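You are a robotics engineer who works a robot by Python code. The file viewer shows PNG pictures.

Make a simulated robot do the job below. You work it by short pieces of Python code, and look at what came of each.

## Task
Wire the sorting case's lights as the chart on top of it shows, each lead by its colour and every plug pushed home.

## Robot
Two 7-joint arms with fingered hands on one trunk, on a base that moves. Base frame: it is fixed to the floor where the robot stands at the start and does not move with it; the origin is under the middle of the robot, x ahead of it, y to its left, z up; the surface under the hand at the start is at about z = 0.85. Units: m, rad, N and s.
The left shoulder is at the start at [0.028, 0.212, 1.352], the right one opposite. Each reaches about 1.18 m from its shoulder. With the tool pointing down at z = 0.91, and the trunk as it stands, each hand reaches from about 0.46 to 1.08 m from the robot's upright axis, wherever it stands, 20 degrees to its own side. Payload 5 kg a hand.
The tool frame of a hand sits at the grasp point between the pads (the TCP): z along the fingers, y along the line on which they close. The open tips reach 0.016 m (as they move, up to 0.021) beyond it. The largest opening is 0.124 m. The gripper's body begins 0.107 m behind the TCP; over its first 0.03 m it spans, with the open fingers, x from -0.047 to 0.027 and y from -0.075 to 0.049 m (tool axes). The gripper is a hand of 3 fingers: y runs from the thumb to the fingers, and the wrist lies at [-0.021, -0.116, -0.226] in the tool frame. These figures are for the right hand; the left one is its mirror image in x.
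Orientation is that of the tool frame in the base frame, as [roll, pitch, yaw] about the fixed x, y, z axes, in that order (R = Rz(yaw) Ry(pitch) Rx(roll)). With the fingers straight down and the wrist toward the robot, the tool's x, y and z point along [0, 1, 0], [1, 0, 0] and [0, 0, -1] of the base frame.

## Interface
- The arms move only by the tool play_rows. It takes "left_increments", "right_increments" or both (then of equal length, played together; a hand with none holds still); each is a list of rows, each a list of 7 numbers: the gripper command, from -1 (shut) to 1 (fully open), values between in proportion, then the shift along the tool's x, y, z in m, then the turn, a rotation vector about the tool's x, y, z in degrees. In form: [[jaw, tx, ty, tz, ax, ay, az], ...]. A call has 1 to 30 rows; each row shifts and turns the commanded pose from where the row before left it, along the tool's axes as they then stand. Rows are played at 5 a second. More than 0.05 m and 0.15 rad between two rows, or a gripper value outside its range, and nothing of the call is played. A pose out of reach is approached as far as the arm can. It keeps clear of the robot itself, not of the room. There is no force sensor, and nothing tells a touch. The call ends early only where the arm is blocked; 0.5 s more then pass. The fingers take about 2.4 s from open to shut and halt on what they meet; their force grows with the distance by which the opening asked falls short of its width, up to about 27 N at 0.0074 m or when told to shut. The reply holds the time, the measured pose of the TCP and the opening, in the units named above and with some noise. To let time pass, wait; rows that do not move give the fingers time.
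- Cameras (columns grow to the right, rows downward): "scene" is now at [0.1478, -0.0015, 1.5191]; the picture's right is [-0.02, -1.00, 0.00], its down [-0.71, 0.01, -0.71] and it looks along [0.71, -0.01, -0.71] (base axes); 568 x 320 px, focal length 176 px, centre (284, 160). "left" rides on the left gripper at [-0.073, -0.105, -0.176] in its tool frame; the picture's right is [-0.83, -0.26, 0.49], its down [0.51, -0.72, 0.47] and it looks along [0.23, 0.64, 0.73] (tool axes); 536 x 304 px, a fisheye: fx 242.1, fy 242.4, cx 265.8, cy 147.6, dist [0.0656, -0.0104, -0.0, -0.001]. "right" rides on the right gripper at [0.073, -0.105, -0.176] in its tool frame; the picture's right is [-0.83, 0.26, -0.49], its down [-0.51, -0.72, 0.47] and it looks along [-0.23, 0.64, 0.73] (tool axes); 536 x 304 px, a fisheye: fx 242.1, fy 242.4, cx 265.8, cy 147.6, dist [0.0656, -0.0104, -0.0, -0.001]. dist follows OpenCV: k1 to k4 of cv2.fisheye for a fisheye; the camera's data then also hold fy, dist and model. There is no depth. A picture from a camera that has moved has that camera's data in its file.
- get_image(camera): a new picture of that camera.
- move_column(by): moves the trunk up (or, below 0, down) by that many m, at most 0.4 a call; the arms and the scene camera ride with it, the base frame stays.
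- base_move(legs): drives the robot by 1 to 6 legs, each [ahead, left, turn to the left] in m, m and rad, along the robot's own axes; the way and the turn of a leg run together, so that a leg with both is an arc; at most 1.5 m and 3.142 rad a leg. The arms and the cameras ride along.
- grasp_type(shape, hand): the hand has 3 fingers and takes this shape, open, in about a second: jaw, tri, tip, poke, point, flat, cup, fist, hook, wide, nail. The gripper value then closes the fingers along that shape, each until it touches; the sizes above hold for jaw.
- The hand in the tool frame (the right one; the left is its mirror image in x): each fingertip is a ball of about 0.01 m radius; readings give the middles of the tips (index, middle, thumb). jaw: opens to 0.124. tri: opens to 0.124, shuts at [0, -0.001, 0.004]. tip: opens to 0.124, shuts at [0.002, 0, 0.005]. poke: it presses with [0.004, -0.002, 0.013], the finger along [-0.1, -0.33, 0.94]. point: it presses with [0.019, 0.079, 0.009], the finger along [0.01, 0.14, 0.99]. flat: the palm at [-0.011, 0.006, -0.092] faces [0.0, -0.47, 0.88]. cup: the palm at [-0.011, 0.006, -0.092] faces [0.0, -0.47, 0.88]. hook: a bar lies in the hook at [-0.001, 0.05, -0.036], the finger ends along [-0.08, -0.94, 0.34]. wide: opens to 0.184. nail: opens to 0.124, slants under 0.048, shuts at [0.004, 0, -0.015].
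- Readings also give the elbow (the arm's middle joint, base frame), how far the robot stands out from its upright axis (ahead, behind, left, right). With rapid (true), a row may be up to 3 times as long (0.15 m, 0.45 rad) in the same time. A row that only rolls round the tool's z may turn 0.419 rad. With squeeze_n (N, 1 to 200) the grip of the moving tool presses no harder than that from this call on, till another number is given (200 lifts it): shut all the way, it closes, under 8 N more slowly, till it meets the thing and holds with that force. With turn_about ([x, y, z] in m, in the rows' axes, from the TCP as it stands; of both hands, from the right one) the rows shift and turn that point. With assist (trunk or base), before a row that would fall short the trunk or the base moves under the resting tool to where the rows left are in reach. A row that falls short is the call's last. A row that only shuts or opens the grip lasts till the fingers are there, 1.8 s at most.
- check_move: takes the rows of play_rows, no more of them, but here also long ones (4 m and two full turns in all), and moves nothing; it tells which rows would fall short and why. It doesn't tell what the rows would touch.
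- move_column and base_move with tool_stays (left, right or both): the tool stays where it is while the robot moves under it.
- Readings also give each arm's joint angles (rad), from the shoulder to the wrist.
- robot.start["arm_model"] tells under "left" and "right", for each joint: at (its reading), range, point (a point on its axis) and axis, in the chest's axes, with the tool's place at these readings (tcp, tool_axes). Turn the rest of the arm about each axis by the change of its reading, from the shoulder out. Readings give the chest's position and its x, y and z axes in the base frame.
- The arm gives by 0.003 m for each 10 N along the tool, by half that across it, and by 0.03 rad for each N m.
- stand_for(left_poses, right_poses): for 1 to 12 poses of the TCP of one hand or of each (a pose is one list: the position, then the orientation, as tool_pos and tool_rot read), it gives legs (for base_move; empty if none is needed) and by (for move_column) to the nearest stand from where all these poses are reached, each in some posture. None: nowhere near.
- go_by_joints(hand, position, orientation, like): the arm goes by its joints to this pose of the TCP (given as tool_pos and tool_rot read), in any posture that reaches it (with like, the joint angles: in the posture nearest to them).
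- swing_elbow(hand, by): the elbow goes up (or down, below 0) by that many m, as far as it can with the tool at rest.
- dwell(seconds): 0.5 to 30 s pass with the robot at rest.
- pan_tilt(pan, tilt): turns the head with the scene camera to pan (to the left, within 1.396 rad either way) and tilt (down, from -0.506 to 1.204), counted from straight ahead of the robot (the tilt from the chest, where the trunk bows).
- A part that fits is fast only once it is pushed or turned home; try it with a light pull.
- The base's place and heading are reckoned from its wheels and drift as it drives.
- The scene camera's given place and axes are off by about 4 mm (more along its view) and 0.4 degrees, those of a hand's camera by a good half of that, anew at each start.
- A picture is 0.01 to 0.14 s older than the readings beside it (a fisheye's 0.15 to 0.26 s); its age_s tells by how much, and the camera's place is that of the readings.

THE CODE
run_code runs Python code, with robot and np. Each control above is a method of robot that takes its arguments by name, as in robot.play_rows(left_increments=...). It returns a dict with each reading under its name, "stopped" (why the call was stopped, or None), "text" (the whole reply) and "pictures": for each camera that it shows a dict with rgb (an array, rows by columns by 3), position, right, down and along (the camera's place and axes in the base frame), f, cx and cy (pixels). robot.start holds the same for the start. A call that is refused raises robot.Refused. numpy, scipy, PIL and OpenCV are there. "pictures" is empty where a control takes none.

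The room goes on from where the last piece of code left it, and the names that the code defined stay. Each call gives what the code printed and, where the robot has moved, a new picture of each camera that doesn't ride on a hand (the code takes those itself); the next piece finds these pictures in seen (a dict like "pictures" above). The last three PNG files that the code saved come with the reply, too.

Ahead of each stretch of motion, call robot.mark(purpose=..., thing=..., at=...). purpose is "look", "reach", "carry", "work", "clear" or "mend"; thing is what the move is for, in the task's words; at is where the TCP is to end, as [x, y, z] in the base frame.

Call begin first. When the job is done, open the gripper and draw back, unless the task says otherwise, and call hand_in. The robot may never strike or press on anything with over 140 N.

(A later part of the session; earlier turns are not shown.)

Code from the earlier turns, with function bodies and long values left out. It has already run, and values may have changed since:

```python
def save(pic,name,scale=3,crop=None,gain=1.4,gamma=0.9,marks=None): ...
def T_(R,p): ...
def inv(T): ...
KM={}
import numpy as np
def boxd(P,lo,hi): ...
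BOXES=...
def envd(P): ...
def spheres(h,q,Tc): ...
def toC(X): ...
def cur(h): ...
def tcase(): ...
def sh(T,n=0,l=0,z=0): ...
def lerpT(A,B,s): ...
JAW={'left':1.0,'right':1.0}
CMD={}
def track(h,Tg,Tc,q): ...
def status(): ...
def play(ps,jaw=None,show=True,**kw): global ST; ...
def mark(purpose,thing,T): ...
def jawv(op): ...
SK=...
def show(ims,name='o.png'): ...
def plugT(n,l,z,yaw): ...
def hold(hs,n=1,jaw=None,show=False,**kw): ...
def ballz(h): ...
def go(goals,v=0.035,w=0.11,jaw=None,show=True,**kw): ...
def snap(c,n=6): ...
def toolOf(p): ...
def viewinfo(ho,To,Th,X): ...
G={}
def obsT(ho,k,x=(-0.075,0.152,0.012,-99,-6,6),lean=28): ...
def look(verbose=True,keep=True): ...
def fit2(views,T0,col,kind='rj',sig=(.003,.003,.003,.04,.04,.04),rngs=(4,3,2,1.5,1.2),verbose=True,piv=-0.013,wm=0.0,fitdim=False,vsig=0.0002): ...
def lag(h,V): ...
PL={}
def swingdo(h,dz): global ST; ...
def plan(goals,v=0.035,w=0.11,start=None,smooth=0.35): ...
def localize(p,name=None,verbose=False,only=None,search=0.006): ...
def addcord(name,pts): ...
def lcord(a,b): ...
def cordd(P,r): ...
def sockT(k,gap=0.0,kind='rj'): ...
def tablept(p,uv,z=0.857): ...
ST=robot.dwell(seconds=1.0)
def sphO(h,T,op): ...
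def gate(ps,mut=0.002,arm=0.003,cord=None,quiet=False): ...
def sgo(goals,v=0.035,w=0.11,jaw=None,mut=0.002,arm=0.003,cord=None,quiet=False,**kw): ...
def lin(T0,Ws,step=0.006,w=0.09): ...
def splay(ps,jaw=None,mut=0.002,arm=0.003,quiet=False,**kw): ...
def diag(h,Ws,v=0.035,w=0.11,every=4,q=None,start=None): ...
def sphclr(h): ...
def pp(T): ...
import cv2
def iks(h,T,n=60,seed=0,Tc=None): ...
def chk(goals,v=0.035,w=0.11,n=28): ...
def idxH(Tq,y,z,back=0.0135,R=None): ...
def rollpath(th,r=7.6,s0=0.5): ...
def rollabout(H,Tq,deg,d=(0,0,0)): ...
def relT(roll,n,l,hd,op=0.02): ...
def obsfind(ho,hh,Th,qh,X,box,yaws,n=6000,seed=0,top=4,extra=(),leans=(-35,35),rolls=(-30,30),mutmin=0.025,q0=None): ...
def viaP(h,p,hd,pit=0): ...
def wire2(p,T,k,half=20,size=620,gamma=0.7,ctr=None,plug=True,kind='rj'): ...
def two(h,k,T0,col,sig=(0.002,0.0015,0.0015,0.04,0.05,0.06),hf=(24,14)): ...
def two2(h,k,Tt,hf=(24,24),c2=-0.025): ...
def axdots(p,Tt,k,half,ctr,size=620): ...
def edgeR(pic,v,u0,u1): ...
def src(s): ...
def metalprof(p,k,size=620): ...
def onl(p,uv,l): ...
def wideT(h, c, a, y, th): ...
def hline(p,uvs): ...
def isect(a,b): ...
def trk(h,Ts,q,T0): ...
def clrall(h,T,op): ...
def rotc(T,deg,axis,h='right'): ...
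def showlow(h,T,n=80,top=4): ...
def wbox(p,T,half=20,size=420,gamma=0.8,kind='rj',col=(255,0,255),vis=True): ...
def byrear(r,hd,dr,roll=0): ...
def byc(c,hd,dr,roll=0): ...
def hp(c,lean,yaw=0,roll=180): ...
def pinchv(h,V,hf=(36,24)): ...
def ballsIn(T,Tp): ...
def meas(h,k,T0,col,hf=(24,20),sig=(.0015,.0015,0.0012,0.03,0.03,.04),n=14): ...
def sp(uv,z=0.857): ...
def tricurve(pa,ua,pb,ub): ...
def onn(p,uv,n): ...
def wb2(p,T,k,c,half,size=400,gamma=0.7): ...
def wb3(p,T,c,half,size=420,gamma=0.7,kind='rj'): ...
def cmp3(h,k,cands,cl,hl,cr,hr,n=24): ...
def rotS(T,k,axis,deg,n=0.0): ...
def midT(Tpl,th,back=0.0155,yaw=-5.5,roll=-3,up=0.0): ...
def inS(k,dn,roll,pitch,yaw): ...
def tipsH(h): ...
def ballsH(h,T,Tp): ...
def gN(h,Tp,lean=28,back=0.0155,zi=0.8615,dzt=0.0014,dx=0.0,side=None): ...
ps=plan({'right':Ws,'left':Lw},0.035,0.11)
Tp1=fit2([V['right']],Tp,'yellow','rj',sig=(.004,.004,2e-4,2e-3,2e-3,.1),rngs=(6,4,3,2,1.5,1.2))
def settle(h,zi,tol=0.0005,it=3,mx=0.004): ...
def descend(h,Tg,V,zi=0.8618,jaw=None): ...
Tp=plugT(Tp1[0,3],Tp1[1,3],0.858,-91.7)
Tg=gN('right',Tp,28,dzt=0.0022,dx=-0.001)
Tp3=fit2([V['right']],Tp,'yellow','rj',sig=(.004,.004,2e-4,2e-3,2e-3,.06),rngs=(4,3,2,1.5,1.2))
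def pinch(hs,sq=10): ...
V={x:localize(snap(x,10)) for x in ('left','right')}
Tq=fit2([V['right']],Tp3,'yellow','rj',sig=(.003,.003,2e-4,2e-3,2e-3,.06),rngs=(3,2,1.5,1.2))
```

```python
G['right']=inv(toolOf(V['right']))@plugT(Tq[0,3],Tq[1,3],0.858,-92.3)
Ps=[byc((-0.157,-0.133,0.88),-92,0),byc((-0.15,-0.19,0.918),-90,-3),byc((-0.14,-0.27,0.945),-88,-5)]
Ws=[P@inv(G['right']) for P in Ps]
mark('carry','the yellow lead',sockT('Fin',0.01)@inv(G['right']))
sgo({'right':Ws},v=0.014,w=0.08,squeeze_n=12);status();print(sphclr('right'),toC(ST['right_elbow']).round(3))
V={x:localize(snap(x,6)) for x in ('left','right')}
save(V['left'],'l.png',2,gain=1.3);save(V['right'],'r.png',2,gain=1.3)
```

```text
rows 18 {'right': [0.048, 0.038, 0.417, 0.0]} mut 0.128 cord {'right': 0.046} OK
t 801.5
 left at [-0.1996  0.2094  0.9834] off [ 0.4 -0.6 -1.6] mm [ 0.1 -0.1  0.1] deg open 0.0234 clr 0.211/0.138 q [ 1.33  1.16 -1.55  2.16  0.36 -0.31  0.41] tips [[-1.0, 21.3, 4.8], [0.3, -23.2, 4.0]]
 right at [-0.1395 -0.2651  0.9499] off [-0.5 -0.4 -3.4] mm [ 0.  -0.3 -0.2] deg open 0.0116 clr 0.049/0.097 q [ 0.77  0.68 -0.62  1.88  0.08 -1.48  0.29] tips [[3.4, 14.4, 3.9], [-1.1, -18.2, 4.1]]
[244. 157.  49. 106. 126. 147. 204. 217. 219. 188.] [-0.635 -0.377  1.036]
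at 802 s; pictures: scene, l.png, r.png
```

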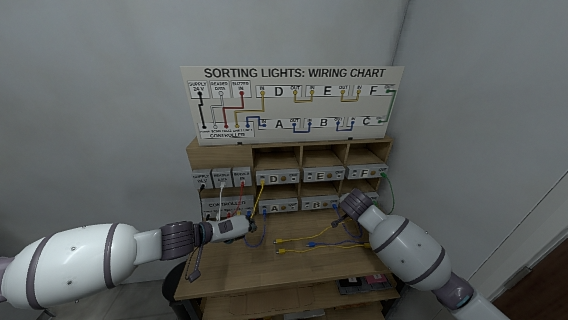

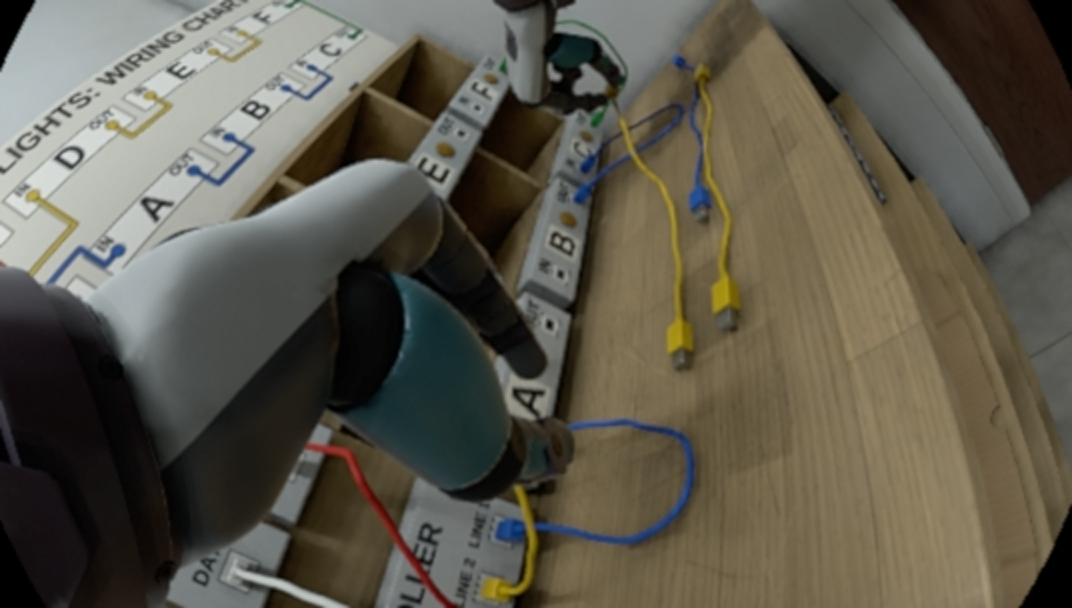

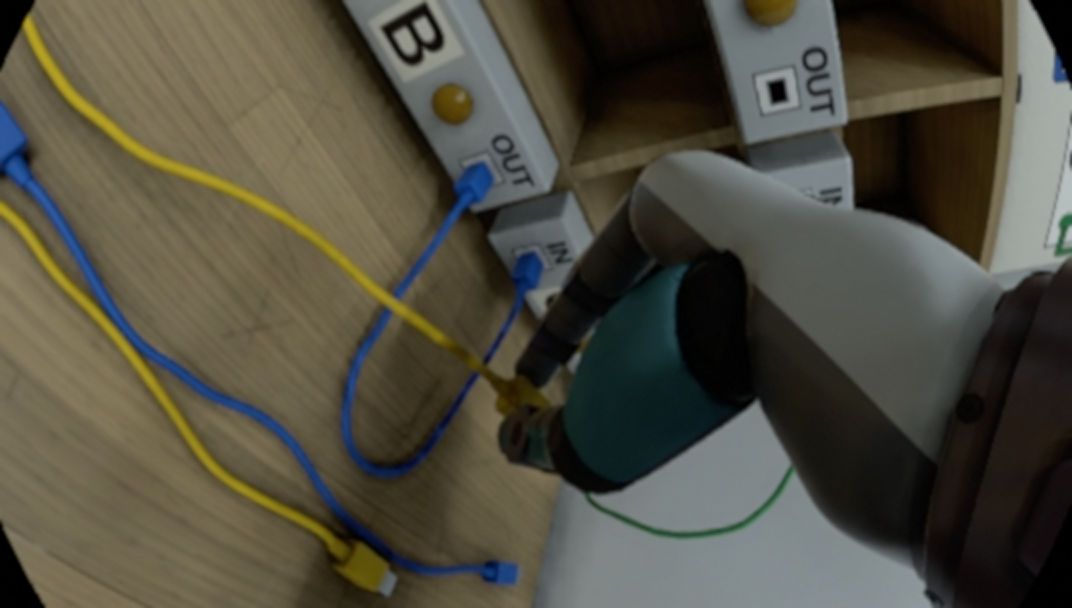

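```python
V={x:localize(snap(x,14)) for x in ('left','right')}
def tfit(p,uv,hd,col,half=18):
    m=tablept(p,np.array(uv,float),0.861);T0=byc((m[0],m[1],0.858),hd,0)
    T=fit2([p],T0,col,'rj',sig=(.005,.005,2e-4,2e-3,2e-3,.15),rngs=(6,4,3,2,1.5,1.2));return T,wbox(p,T,half,400)
A,i1=tfit(V['left'],(340,167),90,'yellow');B_,i2=tfit(V['left'],(362.5,147),90,'yellow');C_,i3=tfit(V['left'],(349.5,99),90,'blue')
show([i1,i2,i3]);PL['yel2L'],PL['yel3L'],PL['blue3L']=A,B_,C_
TgL=gN('left',A,28,dzt=0.0016,dx=-0.0008);P,r_=sphO('left',TgL,0.027)
lo=np.array([B_[0,3]-0.008,B_[1,3]-0.0255,0.85]);hi=np.array([B_[0,3]+0.008,B_[1,3]+0.012,0.8646]);print('to yel3L',((boxd(P,lo,hi)-r_)*1000).round(0)[:9],'cord',cordd(P,r_))
Pr,rr=sphO('right',CMD['right'],0.014);print('mut',(np.linalg.norm(P[:,None]-Pr[None],axis=2)-r_[:,None]-rr[None]).min())
```

```text
plug [-0.1587  0.1006  0.858 ] rpy [ 0.   0.  92.1] d [ 0.6 -4.3 -0. ] sd [0.7 0.4 0.2] [0.1 0.1 1.8] n [26] mad px 0.16 
plug [-0.2066  0.0914  0.858 ] rpy [-0.  -0.  90.8] d [-0.3 -3.1 -0. ] sd [0.7 0.4 0.2] [0.1 0.1 1.6] n [26] mad px 0.19 
plug [-0.1898 -0.0418  0.858 ] rpy [-0.  -0.  90.2] d [-3.5 -2.6  0. ] sd [1.1 0.4 0.2] [0.1 0.1 2.2] n [19] mad px 0.24 
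to yel3L [54. 59. 68. 78.  6. -1.  7. 26. 61.] cord 0.034115556018787435
mut 0.03171804191157361
at 802 s; pictures: o.png
```

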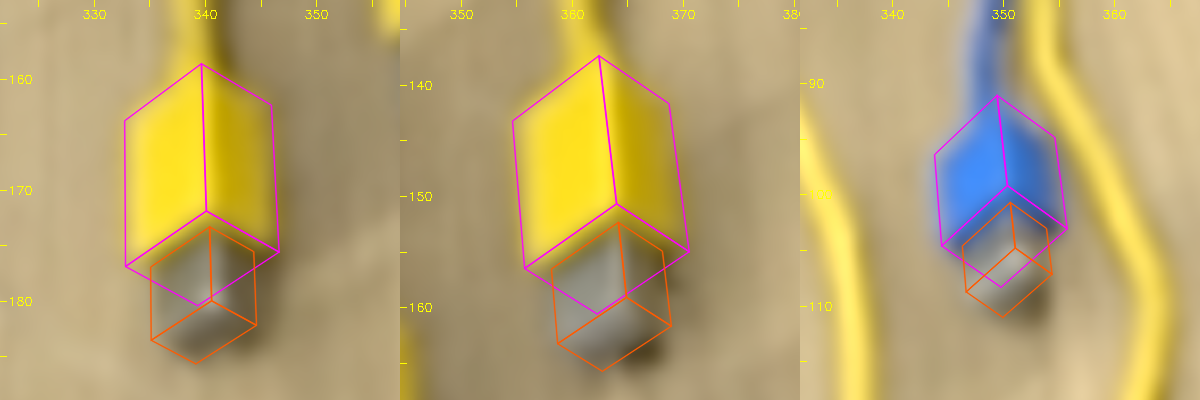

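```python
swingdo('right',-0.075)
Ps=[byc((-0.128,-0.305,0.968),-86,-6)];Ws=[P@inv(G['right']) for P in Ps]
Tpl=sh(PL['yel2L'],l=-0.043,n=0.002);TgL=gN('left',Tpl,28,dzt=0.0016,dx=-0.0008);hvL=sh(TgL,z=0.028)@T_(np.eye(3),(0,0,-0.004))
L0=CMD['left'];Lw=[sh(lerpT(L0,hvL,0.5),z=0.025),sh(hvL,z=0.02,l=0.008),hvL]
ps=plan({'right':[lerpT(CMD['right'],Ws[0],0.75),Ws[0],Ws[0]],'left':Lw},0.025,0.1);ok=gate(ps)
r=chk({'right':[Ws[0],Ws[0],Ws[0],Ws[0]],'left':Lw+[TgL]},0.025,0.1)
```

```text
swing None [-0.649 -0.29   0.961]
rows 22 {'right': [0.116, 0.079, 0.519, 0.0], 'left': [0.146, 0.066, 0.041, 0.0]} mut 0.010 cord {'right': 0.06, 'left': 0.042} OK
every row is in reach
left fingertips at the last pose, as now bent (base frame): [[0.771, 0.069, 0.862], [0.746, 0.048, 0.922], [0.727, 0.062, 0.861]]
right fingertips at the last pose, as now bent (base frame): [[0.833, -0.27, 0.967], [0.808, -0.243, 1.038], [0.801, -0.277, 0.97]]
at 803 s; pictures: scene
```

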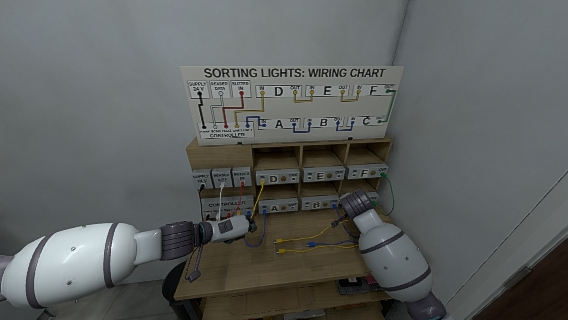

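```python
Ps=[byc((-0.125,-0.305,0.968),-70,-6)];Ws=[P@inv(G['right']) for P in Ps]
TgL=gN('left',Tpl,25,dzt=0.0016,dx=-0.0008);hvL=sh(TgL,z=0.026)@T_(np.eye(3),(0,0,-0.004))
Lw=[sh(lerpT(L0,hvL,0.5),z=0.015),sh(hvL,z=0.015,l=0.008),hvL]
ps=plan({'right':[lerpT(CMD['right'],Ws[0],0.75),Ws[0],Ws[0]],'left':Lw},0.025,0.1);ok=gate(ps)
q=diag('left',Lw+[TgL],every=4);q=diag('right',Ws,every=10)
```

```text
rows 22 {'right': [0.076, 0.088, 0.519, 0.0], 'left': [0.146, 0.065, 0.074, 0.0]} mut 0.045 cord {'right': 0.06, 'left': 0.042} OK
0 [-0.2   0.21  0.98] [ 1.35  1.16 -1.57  2.16  0.34 -0.31  0.44] j4 0.35 arm 0.210 elb [-0.52  0.75  1.25]
4 [-0.19  0.19  0.98] [ 1.24  1.06 -1.45  2.2   0.22 -0.61  0.61] j4 0.32 arm 0.211 elb [-0.5   0.72  1.22]
8 [-0.18  0.14  0.96] [ 1.2   0.81 -1.39  2.17  0.15 -1.18  0.82] j4 0.35 arm 0.204 elb [-0.44  0.64  1.15]
12 [-0.17  0.1   0.94] [ 1.19  0.53 -1.36  2.    0.15 -1.62  0.98] j6 0.39 arm 0.179 elb [-0.4   0.52  1.11]
16 [-0.16  0.05  0.91] [ 1.18  0.29 -1.31  1.71  0.17 -1.91  1.12] j6 0.09 arm 0.159 elb [-0.38  0.41  1.08]
20 [-0.16  0.04  0.87] [ 1.14  0.24 -1.34  1.6   0.14 -1.88  1.17] j6 0.13 arm 0.124 elb [-0.39  0.38  1.07]
0 [-0.14 -0.26  0.95] [ 0.63  0.45 -0.33  1.88 -0.08 -1.49  0.01] j6 0.52 arm 0.138 elb [-0.65 -0.29  0.96]
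5 [-0.13 -0.3   0.98] [ 0.62  0.6  -0.28  1.89  0.25 -1.29 -0.24] j4 0.62 arm 0.076 elb [-0.67 -0.35  0.99]
at 803 s; pictures: none, as the robot has not moved
```

```python
mark('reach','the yellow lead',TgL)
play(ps,jaw={'left':jawv(0.027)},show=False,squeeze_n=12);status();print(sphclr('right'),toC(ST['right_elbow']).round(3),ballz('left'))
V={x:localize(snap(x,12),verbose=True) for x in ('left','right')}
save(V['left'],'l.png',2,gain=1.3)
Tp1=fit2([V['left']],Tpl,'yellow','rj',sig=(.008,.008,2e-4,2e-3,2e-3,.15),rngs=(10,7,4,3,2,1.5,1.2));print(lag('left',V))
show([wbox(V['left'],Tp1,32,600,0.8),wbox(V['right'],toolOf(V['right'])@G['right'],32,600)])
```

```text
t 807.5
 left at [-0.1553  0.0409  0.8956] off [ 0.2  1.  -0.6] mm [0.2 0.3 0.3] deg open 0.0271 clr 0.146/0.065 q [ 1.17  0.23 -1.31  1.63  0.16 -1.92  1.14] tips [[-2.1, 23.6, 5.1], [-0.5, -24.0, 3.6]]
 right at [-0.1244 -0.3015  0.9731] off [ 1.3 -2.  -3.1] mm [ 0.3 -0.2 -0. ] deg open 0.0110 clr 0.076/0.087 q [ 0.62  0.6  -0.28  1.88  0.25 -1.29 -0.24] tips [[2.7, 14.2, 4.8], [-0.1, -17.9, 3.4]]
[253. 174.  76. 117. 101. 110. 164. 180. 237. 195.] [-0.669 -0.35   0.997] [0.8913 0.8909]
left Aout Bin Ao D Di | dropped  [-2.7  0.4 -1.8 -0.  -0.1 -0.9] e 1.1
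right Eout Bo Eo Ci | dropped  [-0.4  0.2 -0.1 -0.1 -0.1 -0.2] e 0.7
plug [-0.1575  0.0505  0.858 ] rpy [ 0.   0.  88.6] d [-7.1  1.9 -0. ] sd [0.4 0.3 0.2] [0.1 0.1 0.7] n [59] mad px 0.11 
[-0.4  2.   2.5]
at 808 s; pictures: scene, l.png, o.png
```

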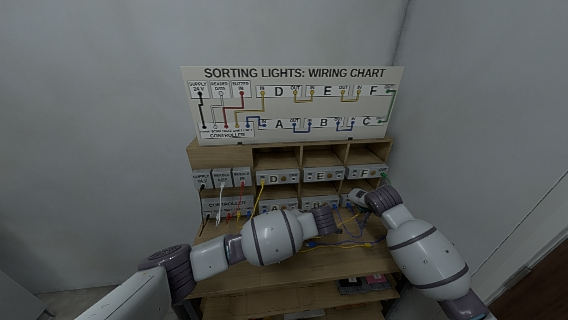

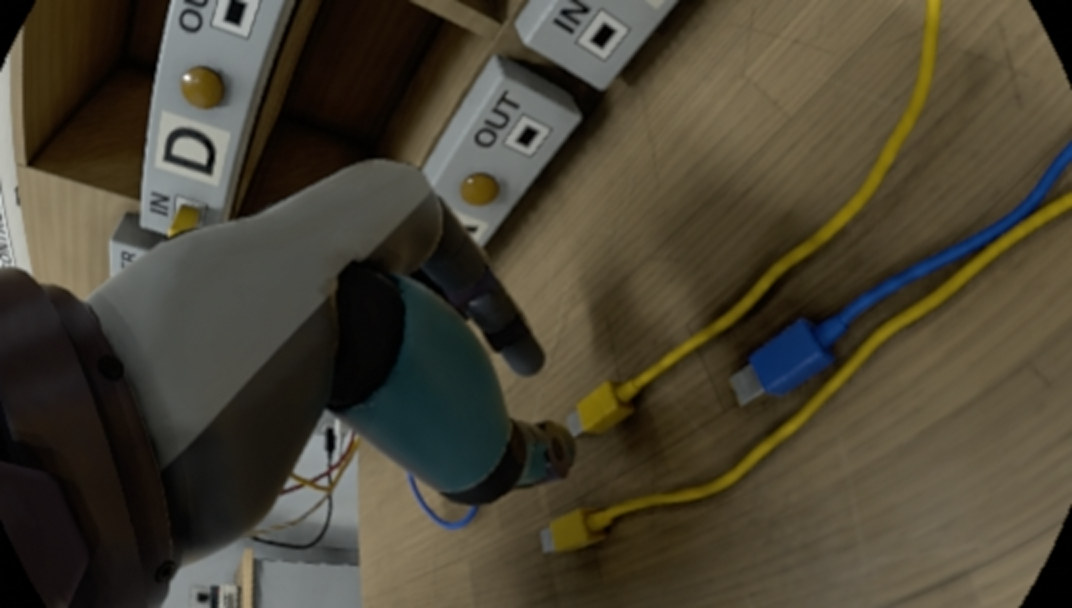

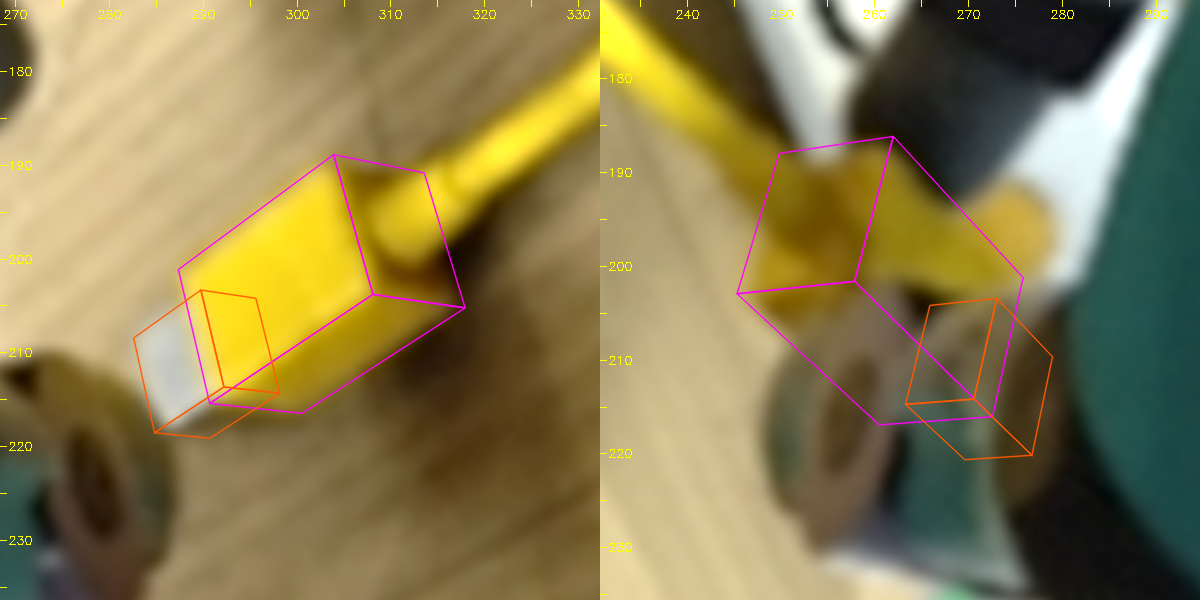

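```python
Tp=plugT(Tp1[0,3],Tp1[1,3],0.858,88.6);TgL=gN('left',Tp,25,dzt=0.0016,dx=-0.0008)
descend('left',TgL,V);status()
def chkpinch(h,Tp,col):
    pr=snap(h,10);pl=localize(pr);out=[]
    for p in (pl,pr):
        T=fit2([p],Tp,col,'rj',sig=(.004,.004,2e-4,2e-3,2e-3,.06),rngs=(4,3,2,1.5,1.2),verbose=False);print(pp(T),ballsH(h,toolOf(p),T));out.append(T)
    show([wbox(pl,out[0],32,600,0.8),wbox(pr,out[1],32,600,0.8)]);return out,pl,pr
o,pl,pr=chkpinch('left',Tp,'yellow')
```

```text
left ballz [0.8633 0.8629]
t 809.5
 left at [-0.1571  0.0327  0.8676] off [-0.3  0.3 -0.3] mm [ 0.4  0.1 -0.2] deg open 0.0272 clr 0.127/0.038 q [ 1.15  0.24 -1.35  1.61  0.15 -1.86  1.14] tips [[-2.1, 23.6, 5.1], [-0.5, -24.0, 3.6]]
 right at [-0.1245 -0.3016  0.9732] off [ 1.2 -2.1 -3. ] mm [ 0.3 -0.2 -0. ] deg open 0.0110 clr 0.076/0.087 q [ 0.62  0.6  -0.28  1.88  0.25 -1.29 -0.24] tips [[2.7, 14.2, 4.8], [-0.1, -17.9, 3.4]]
(array([-0.158,  0.05 ,  0.858]), array([-0.,  0., 90.])) (array([-17. , -15.7,   5.7]), array([-15.5,  17.5,   7.5]))
(array([-0.158,  0.05 ,  0.858]), array([-0.,  0., 90.])) (array([-17. , -15.7,   5.7]), array([-15.5,  17.5,   7.5]))
at 810 s; pictures: scene, o.png
```

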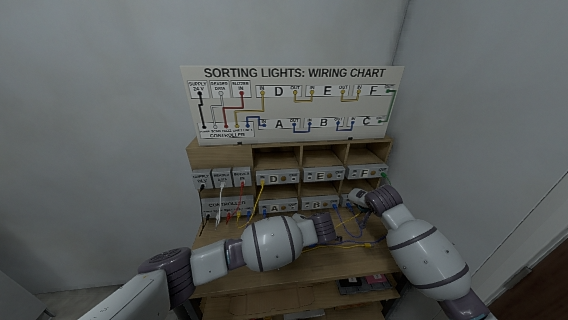

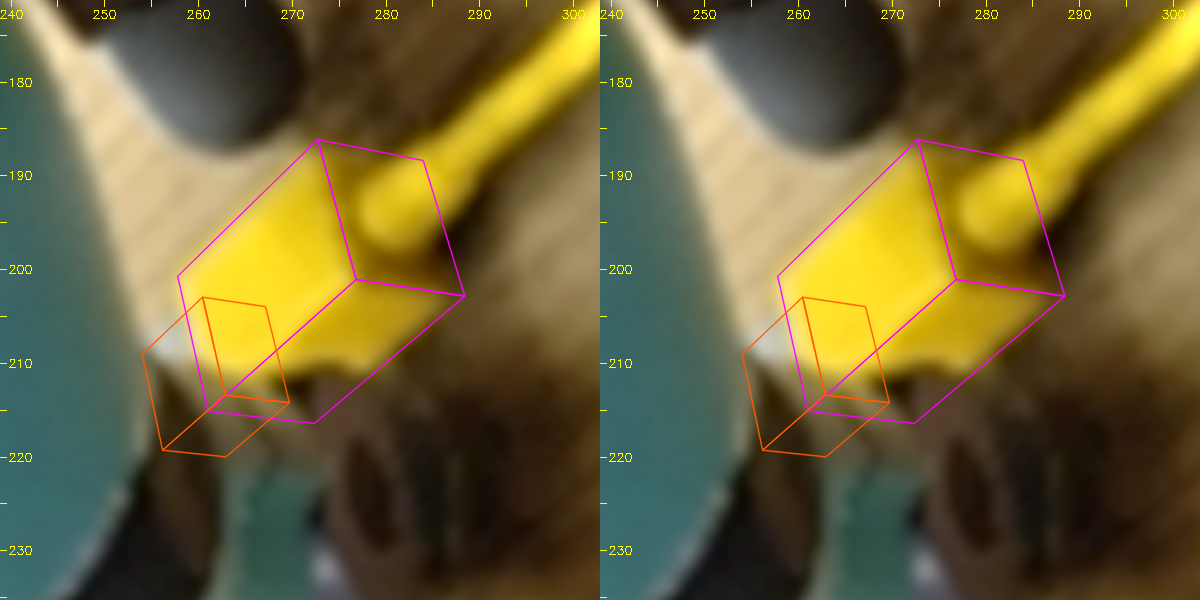

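```python
go({'left':[sh(CMD['left'],z=-0.0016,n=0.0007,l=0.0004)]},v=0.003,show=False);print(ballz('left'),np.round(np.array(ST['left_fingertips'])[[0,2]]*1000,1))
pinch(['left'],11);status()
o,pl,pr=chkpinch('left',o[0],'yellow')
```

```text
[0.8643 0.8646] [[ -2.1  23.6   5.1]
 [  1.2 -25.7   3.7]]
width [0.0306] [array([0.8621, 0.8632])]
t 811.5
 left at [-0.1566  0.0332  0.8671] off [-0.5  0.4  0.8] mm [0.4 0.1 0. ] deg open 0.0113 clr 0.126/0.037 q [ 1.15  0.23 -1.35  1.61  0.15 -1.85  1.14] tips [[-3.1, 14.7, 4.9], [1.7, -15.5, 4.3]]
 right at [-0.1246 -0.3015  0.9733] off [ 1.1 -2.  -2.9] mm [ 0.3 -0.2 -0. ] deg open 0.0105 clr 0.076/0.087 q [ 0.63  0.6  -0.28  1.88  0.25 -1.29 -0.24] tips [[2.7, 14.2, 4.8], [0.2, -17.7, 4.6]]
(array([-0.157,  0.049,  0.858]), array([-0.,  0., 87.])) (array([-15.7, -16.4,   4.1]), array([-15.9,  16.8,   5.9]))
(array([-0.157,  0.049,  0.858]), array([-0.,  0., 87.])) (array([-15.7, -16.4,   4.1]), array([-15.9,  16.8,   5.9]))
at 811 s; pictures: scene, o.png
```

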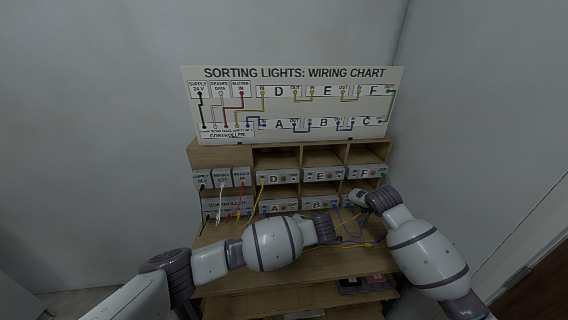

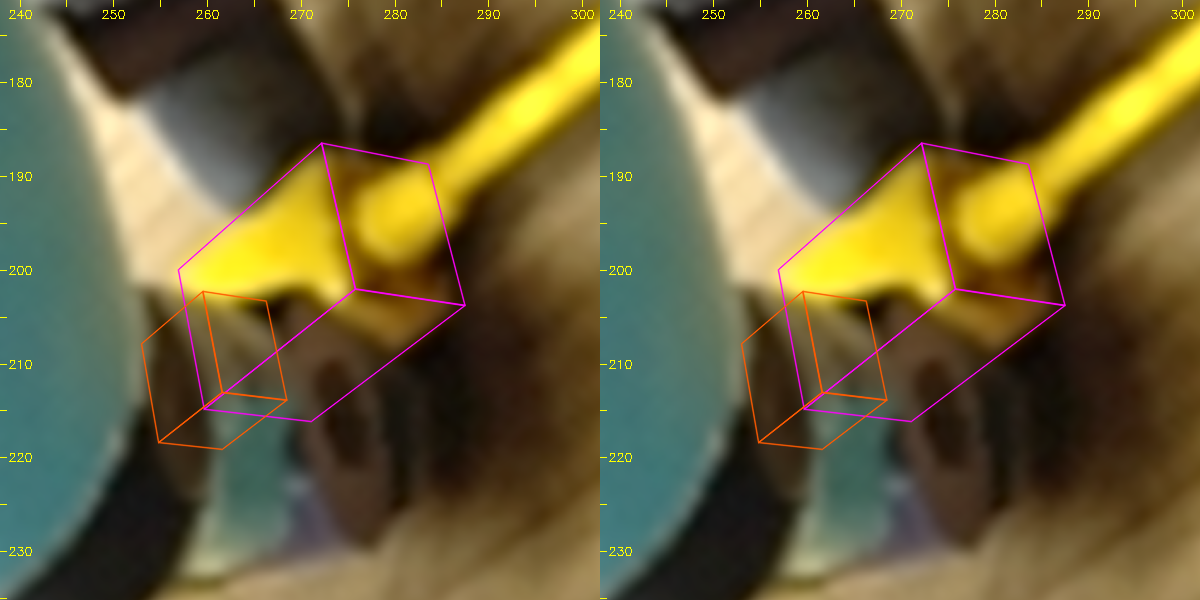

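```python
G['left']=inv(toolOf(pl))@plugT(o[0][0,3],o[0][1,3],0.858,87.5)
Th=sockT('Fin',0.003)@inv(G['right']);X=np.array([-0.004,*SK['Fin']])
PsR=[byc((-0.12,-0.29,1.02),-52,-6),byc((-0.085,-0.285,1.06),-25,-4),sh(sockT('Fin',0.012),l=0.002)];WsR=[P@inv(G['right']) for P in PsR]
qh=diag('right',WsR,every=4)
Tc=tcase();_,Ph,rh=spheres('right',qh,Tc)
def evalobs(ho,To,Th,X,qh,hh,via=None):
    q=np.array(ST[ho+'_joint angles']);_,Ph,rh=spheres(hh,qh,Tc)
    for T in lin(CMD[ho],(via or [])+[To],0.04,0.12)[1:]:q,e=track(ho,T,Tc,q)
    _,P,r_=spheres(ho,q,Tc);mut=(np.linalg.norm(P[:,None]-Ph[None],axis=2)-r_[:,None]-rh[None]).min();vi=viewinfo(ho,To,Th,X);Po,ro=sphO(ho,To,0.014)
    return 'lim %.2f e %.3f mut %.3f env %.3f cord %.3f | free %.0f los %.4f D %.3f'%(min((q-KM[ho]['lo']).min(),(KM[ho]['hi']-q).min()),e,mut,(envd(Po)-ro).min(),cordd(Po,ro),vi['free'],vi['los'],vi['dist']),vi['dir'].round(2),vi['uv'].round()
print(evalobs('left',sh(obsT('left','Fin'),z=-0.008),Th,X,qh,'right'))
for p,hd,pit in [((-0.06,-0.14,1.07),80,0),((-0.06,-0.16,1.04),70,0),((-0.05,-0.17,1.02),55,0),((-0.05,-0.18,1.0),55,-15),((-0.05,-0.17,1.02),70,-15),((-0.04,-0.19,0.99),40,-15)]:
    print(p,hd,pit,evalobs('left',viaP('left',p,hd,pit),Th,X,qh,'right'))
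```

```text
0 [-0.13 -0.3   0.98] [ 0.62  0.6  -0.28  1.89  0.25 -1.29 -0.24] j4 0.62 arm 0.076 elb [-0.67 -0.35  0.99]
4 [-0.12 -0.29  1.01] [ 0.66  0.68 -0.27  1.92  0.5  -1.23 -0.42] j4 0.59 arm 0.044 elb [-0.67 -0.38  1.02]
8 [-0.1  -0.28  1.05] [ 0.77  0.76 -0.29  1.81  0.97 -1.17 -0.83] j4 0.71 arm 0.010 elb [-0.65 -0.41  1.07]
12 [-0.07 -0.29  1.08] [ 0.96  0.74 -0.34  1.54  1.36 -1.31 -1.31] j6 0.70 arm 0.001 elb [-0.6  -0.41  1.1 ]
16 [-0.04 -0.29  1.09] [ 1.11  0.68 -0.39  1.3   1.49 -1.48 -1.58] j6 0.53 arm -0.003 elb [-0.55 -0.39  1.13]
('lim 0.06 e 0.000 mut 0.035 env 0.033 cord 0.186 | free 32 los 0.0094 D 0.214', array([-0.8 ,  0.01,  0.6 ]), array([376.,  32.]))
(-0.06, -0.14, 1.07) 80 0 ('lim 0.22 e 0.000 mut 0.023 env 0.018 cord 0.176 | free 39 los 0.0086 D 0.223', array([-0.82,  0.05,  0.57]), array([332.,  39.]))
(-0.06, -0.16, 1.04) 70 0 ('lim 0.27 e 0.000 mut -0.002 env 0.021 cord 0.141 | free 46 los 0.0062 D 0.229', array([-0.9 ,  0.07,  0.42]), array([277.,  46.]))
(-0.05, -0.17, 1.02) 55 0 ('lim 0.34 e 0.000 mut -0.002 env 0.024 cord 0.119 | free 42 los 0.0017 D 0.241', array([-0.93,  0.2 ,  0.32]), array([239.,  58.]))
(-0.05, -0.18, 1.0) 55 -15 ('lim 0.25 e 0.000 mut 0.014 env 0.034 cord 0.094 | free 6 los 0.0056 D 0.240', array([-1.  ,  0.06,  0.04]), array([192.,  72.]))
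(-0.05, -0.17, 1.02) 70 -15 ('lim 0.14 e 0.000 mut -0.007 env 0.017 cord 0.116 | free 33 los 0.0024 D 0.210', array([-0.99, -0.1 ,  0.14]), array([221.,  52.]))
(-0.04, -0.19, 0.99) 40 -15 ('lim 0.34 e 0.000 mut 0.025 env 0.041 cord 0.083 | free -16 los 0.0016 D 0.256', array([-0.97,  0.23, -0.  ]), array([179.,  94.]))
at 811 s; pictures: none, as the robot has not moved
```

```python
o_=[x for x in iks('right',CMD['right'],80) if x[4][2]<1.0 and x[0][5]<0];o_.sort(key=lambda x:x[4][2])
for x in o_[::max(1,len(o_)//4)]:
    print('start elbow',x[4].round(2),x[0].round(2));qh=diag('right',WsR,every=100,q=x[0].copy())
qh=diag('right',WsR,every=100,q=o_[len(o_)//3][0].copy())
O=obsfind('left','right',Th,qh,X,[(-0.12,-0.04),(-0.24,-0.05),(0.97,1.14)],(0,90),n=5000,extra=[(-0.09,-0.29,1.05,0.012),(-0.11,-0.27,1.0,0.015)],leans=(-45,-10),rolls=(-30,10),top=4,mutmin=0.025)
```

```text
start elbow [-0.63 -0.13  0.92] [ 0.59  0.08  0.16  1.89  0.02 -1.37 -0.81]
0 [-0.13 -0.3   0.98] [ 0.59  0.08  0.16  1.89  0.02 -1.37 -0.81] j2 0.48 arm 0.141 elb [-0.63 -0.13  0.92]
16 [-0.04 -0.29  1.09] [ 1.06  0.36  0.1   1.3   1.03 -1.82 -1.69] j6 0.19 arm 0.007 elb [-0.49 -0.28  1.07]
start elbow [-0.59 -0.02  0.94] [ 0.66 -0.18  0.38  1.89 -0.11 -1.35 -1.11]
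0 [-0.13 -0.3   0.98] [ 0.66 -0.18  0.38  1.89 -0.11 -1.35 -1.11] j2 0.22 arm 0.138 elb [-0.59 -0.02  0.94]
16 [-0.04 -0.29  1.09] [ 1.1   0.18  0.35  1.3   0.74 -1.97 -1.82] j6 0.04 arm 0.008 elb [-0.46 -0.21  1.07]
start elbow [-0.58  0.    0.95] [ 0.69 -0.24  0.44  1.89 -0.14 -1.35 -1.17]
0 [-0.13 -0.3   0.98] [ 0.69 -0.24  0.44  1.89 -0.14 -1.35 -1.17] j2 0.16 arm 0.140 elb [-0.58  0.    0.95]
16 [-0.04 -0.29  1.09] [ 1.12  0.14  0.41  1.3   0.67 -2.   -1.86] j6 0.00 arm 0.009 elb [-0.45 -0.19  1.08]
start elbow [-0.67 -0.3   0.96] [ 0.59  0.47 -0.15  1.89  0.2  -1.32 -0.38]
0 [-0.13 -0.3   0.98] [ 0.59  0.47 -0.15  1.89  0.2  -1.32 -0.38] j4 0.62 arm 0.127 elb [-0.67 -0.3   0.96]
16 [-0.04 -0.29  1.09] [ 1.08  0.61 -0.26  1.3   1.38 -1.56 -1.59] j6 0.45 arm 0.006 elb [-0.54 -0.37  1.11]
start elbow [-0.54  0.07  0.99] [ 0.79 -0.4   0.62  1.89 -0.22 -1.31 -1.38]
0 [-0.13 -0.3   0.98] [ 0.79 -0.4   0.62  1.89 -0.22 -1.31 -1.38] j2 0.00 arm 0.151 elb [-0.54  0.07  0.99]
16 [-0.04 -0.29  1.09] [ 1.13  0.1   0.46  1.3   0.61 -2.01 -1.9 ] j6 0.00 arm 0.009 elb [-0.44 -0.18  1.08]
0 [-0.13 -0.3   0.98] [ 0.58  0.37 -0.07  1.89  0.15 -1.34 -0.49] j4 0.62 arm 0.144 elb [-0.66 -0.26  0.94]
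16 [-0.04 -0.29  1.09] [ 1.06  0.55 -0.17  1.3   1.31 -1.62 -1.61] j6 0.38 arm 0.007 elb [-0.53 -0.35  1.1 ]
3.2 (array([-0.04 , -0.177,  0.97 ]), array([161., -34.,  70.])) {'J': np.float64(3.2), 'D': np.float64(0.236), 'dir': array([-0.97,  0.2 , -0.16]), 'los': np.float64(0.0053), 'uv': array([192.,  33.]), 'free': 33, 'mut': np.float64(0.034), 'env': np.float64(0.025), 'cord': 0.069, 'ind': np.float64(0.84)} ik 0.0 mut 0.051 lim 0.34
3.21 (array([-0.04 , -0.187,  0.97 ]), array([156., -26.,  73.])) {'J': np.float64(3.21), 'D': np.float64(0.238), 'dir': array([-0.97,  0.2 , -0.14]), 'los': np.float64(0.0053), 'uv': array([214.,  35.]), 'free': 35, 'mut': np.float64(0.037), 'env': np.float64(0.025), 'cord': 0.063, 'ind': np.float64(0.83)} ik 0.0 mut 0.05 lim 0.38
3.21 (array([-0.04 , -0.186,  0.97 ]), array([153., -22.,  76.])) {'J': np.float64(3.21), 'D': np.float64(0.238), 'dir': array([-0.97,  0.2 , -0.14]), 'los': np.float64(0.0053), 'uv': array([229.,  30.]), 'free': 30, 'mut': np.float64(0.044), 'env': np.float64(0.025), 'cord': 0.061, 'ind': np.float64(0.83)} ik 0.0 mut 0.053 lim 0.39
3.23 (array([-0.041, -0.19 ,  0.971]), array([151., -17.,  79.])) {'J': np.float64(3.23), 'D': np.float64(0.236), 'dir': array([-0.98,  0.17, -0.12]), 'los': np.float64(0.0056), 'uv': array([243.,  30.]), 'free': 30, 'mut': np.float64(0.045), 'env': np.float64(0.025), 'cord': 0.058, 'ind': np.float64(0.81)} ik 0.0 mut 0.053 lim 0.38
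at 811 s; pictures: none, as the robot has not moved
```

```python
import inspect as _insp
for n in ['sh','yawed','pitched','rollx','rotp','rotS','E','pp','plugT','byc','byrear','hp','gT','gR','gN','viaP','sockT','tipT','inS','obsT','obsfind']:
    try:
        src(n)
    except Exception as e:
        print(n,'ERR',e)
print('PsR',[pp(T) for T in PsR]);print('WsR',[pp(T) for T in WsR]);print('O',[pp(T) for T in O])
print({h:pp(CMD[h]) for h in CMD},JAW,{h:pp(CMD[h]@G[h]) for h in CMD})
print(sphclr('right'),sphclr('left'))
print(BOXES)
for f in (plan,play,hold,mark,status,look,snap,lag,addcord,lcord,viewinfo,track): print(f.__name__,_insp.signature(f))
```

```text
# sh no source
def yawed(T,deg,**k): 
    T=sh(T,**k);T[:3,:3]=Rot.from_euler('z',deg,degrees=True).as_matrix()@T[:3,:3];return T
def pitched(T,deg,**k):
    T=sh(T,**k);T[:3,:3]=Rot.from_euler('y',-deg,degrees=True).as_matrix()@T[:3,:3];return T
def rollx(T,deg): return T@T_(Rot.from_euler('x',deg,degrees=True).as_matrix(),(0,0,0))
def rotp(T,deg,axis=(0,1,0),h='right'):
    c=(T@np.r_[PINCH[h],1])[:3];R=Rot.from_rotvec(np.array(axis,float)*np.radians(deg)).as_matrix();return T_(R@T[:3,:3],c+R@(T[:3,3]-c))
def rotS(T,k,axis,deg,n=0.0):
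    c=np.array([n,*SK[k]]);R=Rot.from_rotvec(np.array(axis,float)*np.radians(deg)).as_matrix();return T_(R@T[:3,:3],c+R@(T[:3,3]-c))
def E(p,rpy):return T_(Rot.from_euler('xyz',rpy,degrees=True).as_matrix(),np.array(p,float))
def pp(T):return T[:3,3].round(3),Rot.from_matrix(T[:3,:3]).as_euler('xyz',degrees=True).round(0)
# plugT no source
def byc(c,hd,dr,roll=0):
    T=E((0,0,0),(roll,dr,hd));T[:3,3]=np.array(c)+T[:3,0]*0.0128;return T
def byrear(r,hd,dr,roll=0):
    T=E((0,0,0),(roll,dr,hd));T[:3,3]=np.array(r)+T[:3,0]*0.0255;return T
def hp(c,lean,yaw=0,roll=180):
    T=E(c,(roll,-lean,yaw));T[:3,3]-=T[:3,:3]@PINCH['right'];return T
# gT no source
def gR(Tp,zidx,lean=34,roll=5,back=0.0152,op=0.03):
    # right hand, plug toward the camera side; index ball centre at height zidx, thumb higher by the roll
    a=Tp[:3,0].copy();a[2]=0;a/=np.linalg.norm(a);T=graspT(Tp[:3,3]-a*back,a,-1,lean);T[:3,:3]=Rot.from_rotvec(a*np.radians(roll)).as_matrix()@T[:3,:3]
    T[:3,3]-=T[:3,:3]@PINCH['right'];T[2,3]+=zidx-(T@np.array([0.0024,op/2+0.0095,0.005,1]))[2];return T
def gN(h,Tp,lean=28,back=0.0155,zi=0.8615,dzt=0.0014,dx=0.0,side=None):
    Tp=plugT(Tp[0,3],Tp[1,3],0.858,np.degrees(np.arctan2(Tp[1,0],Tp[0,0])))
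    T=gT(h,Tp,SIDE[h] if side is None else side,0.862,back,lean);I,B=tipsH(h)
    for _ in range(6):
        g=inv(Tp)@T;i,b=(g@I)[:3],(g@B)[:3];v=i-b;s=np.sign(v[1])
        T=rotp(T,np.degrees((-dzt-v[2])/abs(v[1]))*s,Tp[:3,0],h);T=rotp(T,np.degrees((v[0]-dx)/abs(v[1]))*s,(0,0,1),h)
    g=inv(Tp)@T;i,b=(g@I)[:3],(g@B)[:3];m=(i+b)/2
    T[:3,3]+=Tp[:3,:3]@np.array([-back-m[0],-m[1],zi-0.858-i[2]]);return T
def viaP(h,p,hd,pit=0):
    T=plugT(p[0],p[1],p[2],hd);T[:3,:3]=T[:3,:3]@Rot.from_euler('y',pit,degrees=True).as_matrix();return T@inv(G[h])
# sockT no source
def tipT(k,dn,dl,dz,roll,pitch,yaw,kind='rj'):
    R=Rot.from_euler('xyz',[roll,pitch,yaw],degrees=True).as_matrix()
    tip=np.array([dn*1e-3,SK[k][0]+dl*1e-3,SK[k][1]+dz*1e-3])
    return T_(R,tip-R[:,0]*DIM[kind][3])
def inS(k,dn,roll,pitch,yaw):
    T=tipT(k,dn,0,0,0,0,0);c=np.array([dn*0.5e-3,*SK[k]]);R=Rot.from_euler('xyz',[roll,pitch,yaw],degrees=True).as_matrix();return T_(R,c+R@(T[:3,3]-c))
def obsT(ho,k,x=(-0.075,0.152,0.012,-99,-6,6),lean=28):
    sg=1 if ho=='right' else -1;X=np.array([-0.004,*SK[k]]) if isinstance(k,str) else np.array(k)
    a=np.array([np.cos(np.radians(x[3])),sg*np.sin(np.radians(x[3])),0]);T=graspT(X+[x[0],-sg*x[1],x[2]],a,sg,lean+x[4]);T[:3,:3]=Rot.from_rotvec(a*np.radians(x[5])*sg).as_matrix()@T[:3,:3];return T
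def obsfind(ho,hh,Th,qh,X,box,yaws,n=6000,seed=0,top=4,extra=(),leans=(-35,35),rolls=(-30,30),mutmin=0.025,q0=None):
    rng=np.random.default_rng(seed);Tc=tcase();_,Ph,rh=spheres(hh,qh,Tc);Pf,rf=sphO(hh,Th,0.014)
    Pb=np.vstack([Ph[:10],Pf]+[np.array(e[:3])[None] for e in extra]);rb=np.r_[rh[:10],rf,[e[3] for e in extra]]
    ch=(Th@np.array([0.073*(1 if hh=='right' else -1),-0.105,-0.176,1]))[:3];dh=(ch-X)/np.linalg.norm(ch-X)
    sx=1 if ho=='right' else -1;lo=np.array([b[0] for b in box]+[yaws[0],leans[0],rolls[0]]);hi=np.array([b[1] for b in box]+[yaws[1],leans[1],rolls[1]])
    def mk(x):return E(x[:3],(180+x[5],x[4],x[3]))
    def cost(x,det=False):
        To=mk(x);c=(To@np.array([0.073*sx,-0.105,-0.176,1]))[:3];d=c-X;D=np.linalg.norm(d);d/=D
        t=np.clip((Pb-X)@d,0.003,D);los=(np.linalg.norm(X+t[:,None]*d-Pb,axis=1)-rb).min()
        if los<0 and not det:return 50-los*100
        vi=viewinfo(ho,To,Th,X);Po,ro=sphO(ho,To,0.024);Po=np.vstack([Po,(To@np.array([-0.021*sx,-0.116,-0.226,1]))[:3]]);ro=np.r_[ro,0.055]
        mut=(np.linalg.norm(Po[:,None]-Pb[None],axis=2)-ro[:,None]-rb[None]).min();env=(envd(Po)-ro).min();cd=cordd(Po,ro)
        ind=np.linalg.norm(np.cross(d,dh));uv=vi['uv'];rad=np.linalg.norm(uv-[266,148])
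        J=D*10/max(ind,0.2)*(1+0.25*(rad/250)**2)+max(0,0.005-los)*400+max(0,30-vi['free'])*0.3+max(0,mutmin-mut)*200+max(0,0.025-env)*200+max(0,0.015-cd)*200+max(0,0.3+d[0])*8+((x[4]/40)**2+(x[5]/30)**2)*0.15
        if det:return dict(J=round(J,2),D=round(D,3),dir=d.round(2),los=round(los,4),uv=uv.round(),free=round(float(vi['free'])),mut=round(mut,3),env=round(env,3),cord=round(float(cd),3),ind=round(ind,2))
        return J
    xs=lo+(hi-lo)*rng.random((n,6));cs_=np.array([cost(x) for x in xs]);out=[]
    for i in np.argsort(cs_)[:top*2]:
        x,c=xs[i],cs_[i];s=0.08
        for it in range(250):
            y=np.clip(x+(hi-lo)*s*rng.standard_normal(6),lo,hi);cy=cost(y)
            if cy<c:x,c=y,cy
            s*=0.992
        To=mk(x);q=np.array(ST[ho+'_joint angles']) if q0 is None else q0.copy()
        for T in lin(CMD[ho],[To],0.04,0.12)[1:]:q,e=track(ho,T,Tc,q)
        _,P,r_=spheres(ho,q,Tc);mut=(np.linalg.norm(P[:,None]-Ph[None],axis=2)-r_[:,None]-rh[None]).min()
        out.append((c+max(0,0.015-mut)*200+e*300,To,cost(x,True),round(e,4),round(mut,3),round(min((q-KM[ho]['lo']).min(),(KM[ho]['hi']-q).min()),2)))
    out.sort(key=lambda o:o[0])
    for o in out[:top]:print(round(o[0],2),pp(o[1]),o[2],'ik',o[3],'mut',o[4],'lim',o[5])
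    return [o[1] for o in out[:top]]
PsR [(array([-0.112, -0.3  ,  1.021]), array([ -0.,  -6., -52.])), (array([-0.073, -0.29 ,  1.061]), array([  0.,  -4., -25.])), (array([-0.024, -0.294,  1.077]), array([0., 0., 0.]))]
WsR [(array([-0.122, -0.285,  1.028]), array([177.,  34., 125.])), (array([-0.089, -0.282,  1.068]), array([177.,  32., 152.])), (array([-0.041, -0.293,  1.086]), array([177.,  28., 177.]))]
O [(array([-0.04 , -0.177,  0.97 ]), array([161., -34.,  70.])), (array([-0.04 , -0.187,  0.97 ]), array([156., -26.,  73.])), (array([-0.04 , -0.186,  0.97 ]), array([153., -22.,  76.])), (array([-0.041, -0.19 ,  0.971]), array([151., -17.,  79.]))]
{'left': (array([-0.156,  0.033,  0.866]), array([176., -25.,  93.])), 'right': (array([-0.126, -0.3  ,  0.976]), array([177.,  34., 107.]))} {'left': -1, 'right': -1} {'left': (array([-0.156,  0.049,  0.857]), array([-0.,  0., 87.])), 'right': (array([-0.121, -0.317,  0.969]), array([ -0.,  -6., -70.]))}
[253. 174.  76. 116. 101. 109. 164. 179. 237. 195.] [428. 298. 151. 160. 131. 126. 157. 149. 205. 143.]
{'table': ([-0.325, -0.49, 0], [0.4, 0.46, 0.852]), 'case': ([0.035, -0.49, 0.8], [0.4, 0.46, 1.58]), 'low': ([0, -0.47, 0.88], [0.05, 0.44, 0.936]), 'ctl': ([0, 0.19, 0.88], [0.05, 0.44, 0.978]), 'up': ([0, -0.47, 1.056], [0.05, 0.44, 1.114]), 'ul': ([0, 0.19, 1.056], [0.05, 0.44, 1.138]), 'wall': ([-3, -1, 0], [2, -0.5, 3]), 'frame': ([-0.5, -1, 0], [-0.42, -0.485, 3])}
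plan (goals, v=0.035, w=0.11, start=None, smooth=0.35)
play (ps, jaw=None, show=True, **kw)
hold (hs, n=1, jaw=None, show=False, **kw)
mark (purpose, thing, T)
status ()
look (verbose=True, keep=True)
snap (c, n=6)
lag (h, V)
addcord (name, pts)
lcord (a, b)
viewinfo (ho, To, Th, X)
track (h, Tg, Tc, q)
at 811 s; pictures: none, as the robot has not moved
```

```python
V=look(verbose=False,keep=False)
ps_=snap('scene',4)
save_=[V['left']['rgb'],V['right']['rgb']]
show([cv2.resize(x.astype(np.uint8),None,fx=1.5,fy=1.5) for x in save_],'a.png')
show([cv2.resize(ps_['rgb'].astype(np.uint8),None,fx=2.2,fy=2.2)],'b.png')
print(ST['right_joint angles'],ST['left_joint angles'],toC(ST['right_elbow']),toC(ST['left_elbow']))
```

```text
[0.627, 0.597, -0.281, 1.883, 0.25, -1.288, -0.239] [1.152, 0.234, -1.347, 1.606, 0.15, -1.854, 1.14] [-0.6676585  -0.34725199  0.9942    ] [-0.38630937  0.38286989  1.0715    ]
at 811 s; pictures: a.png, b.png
```

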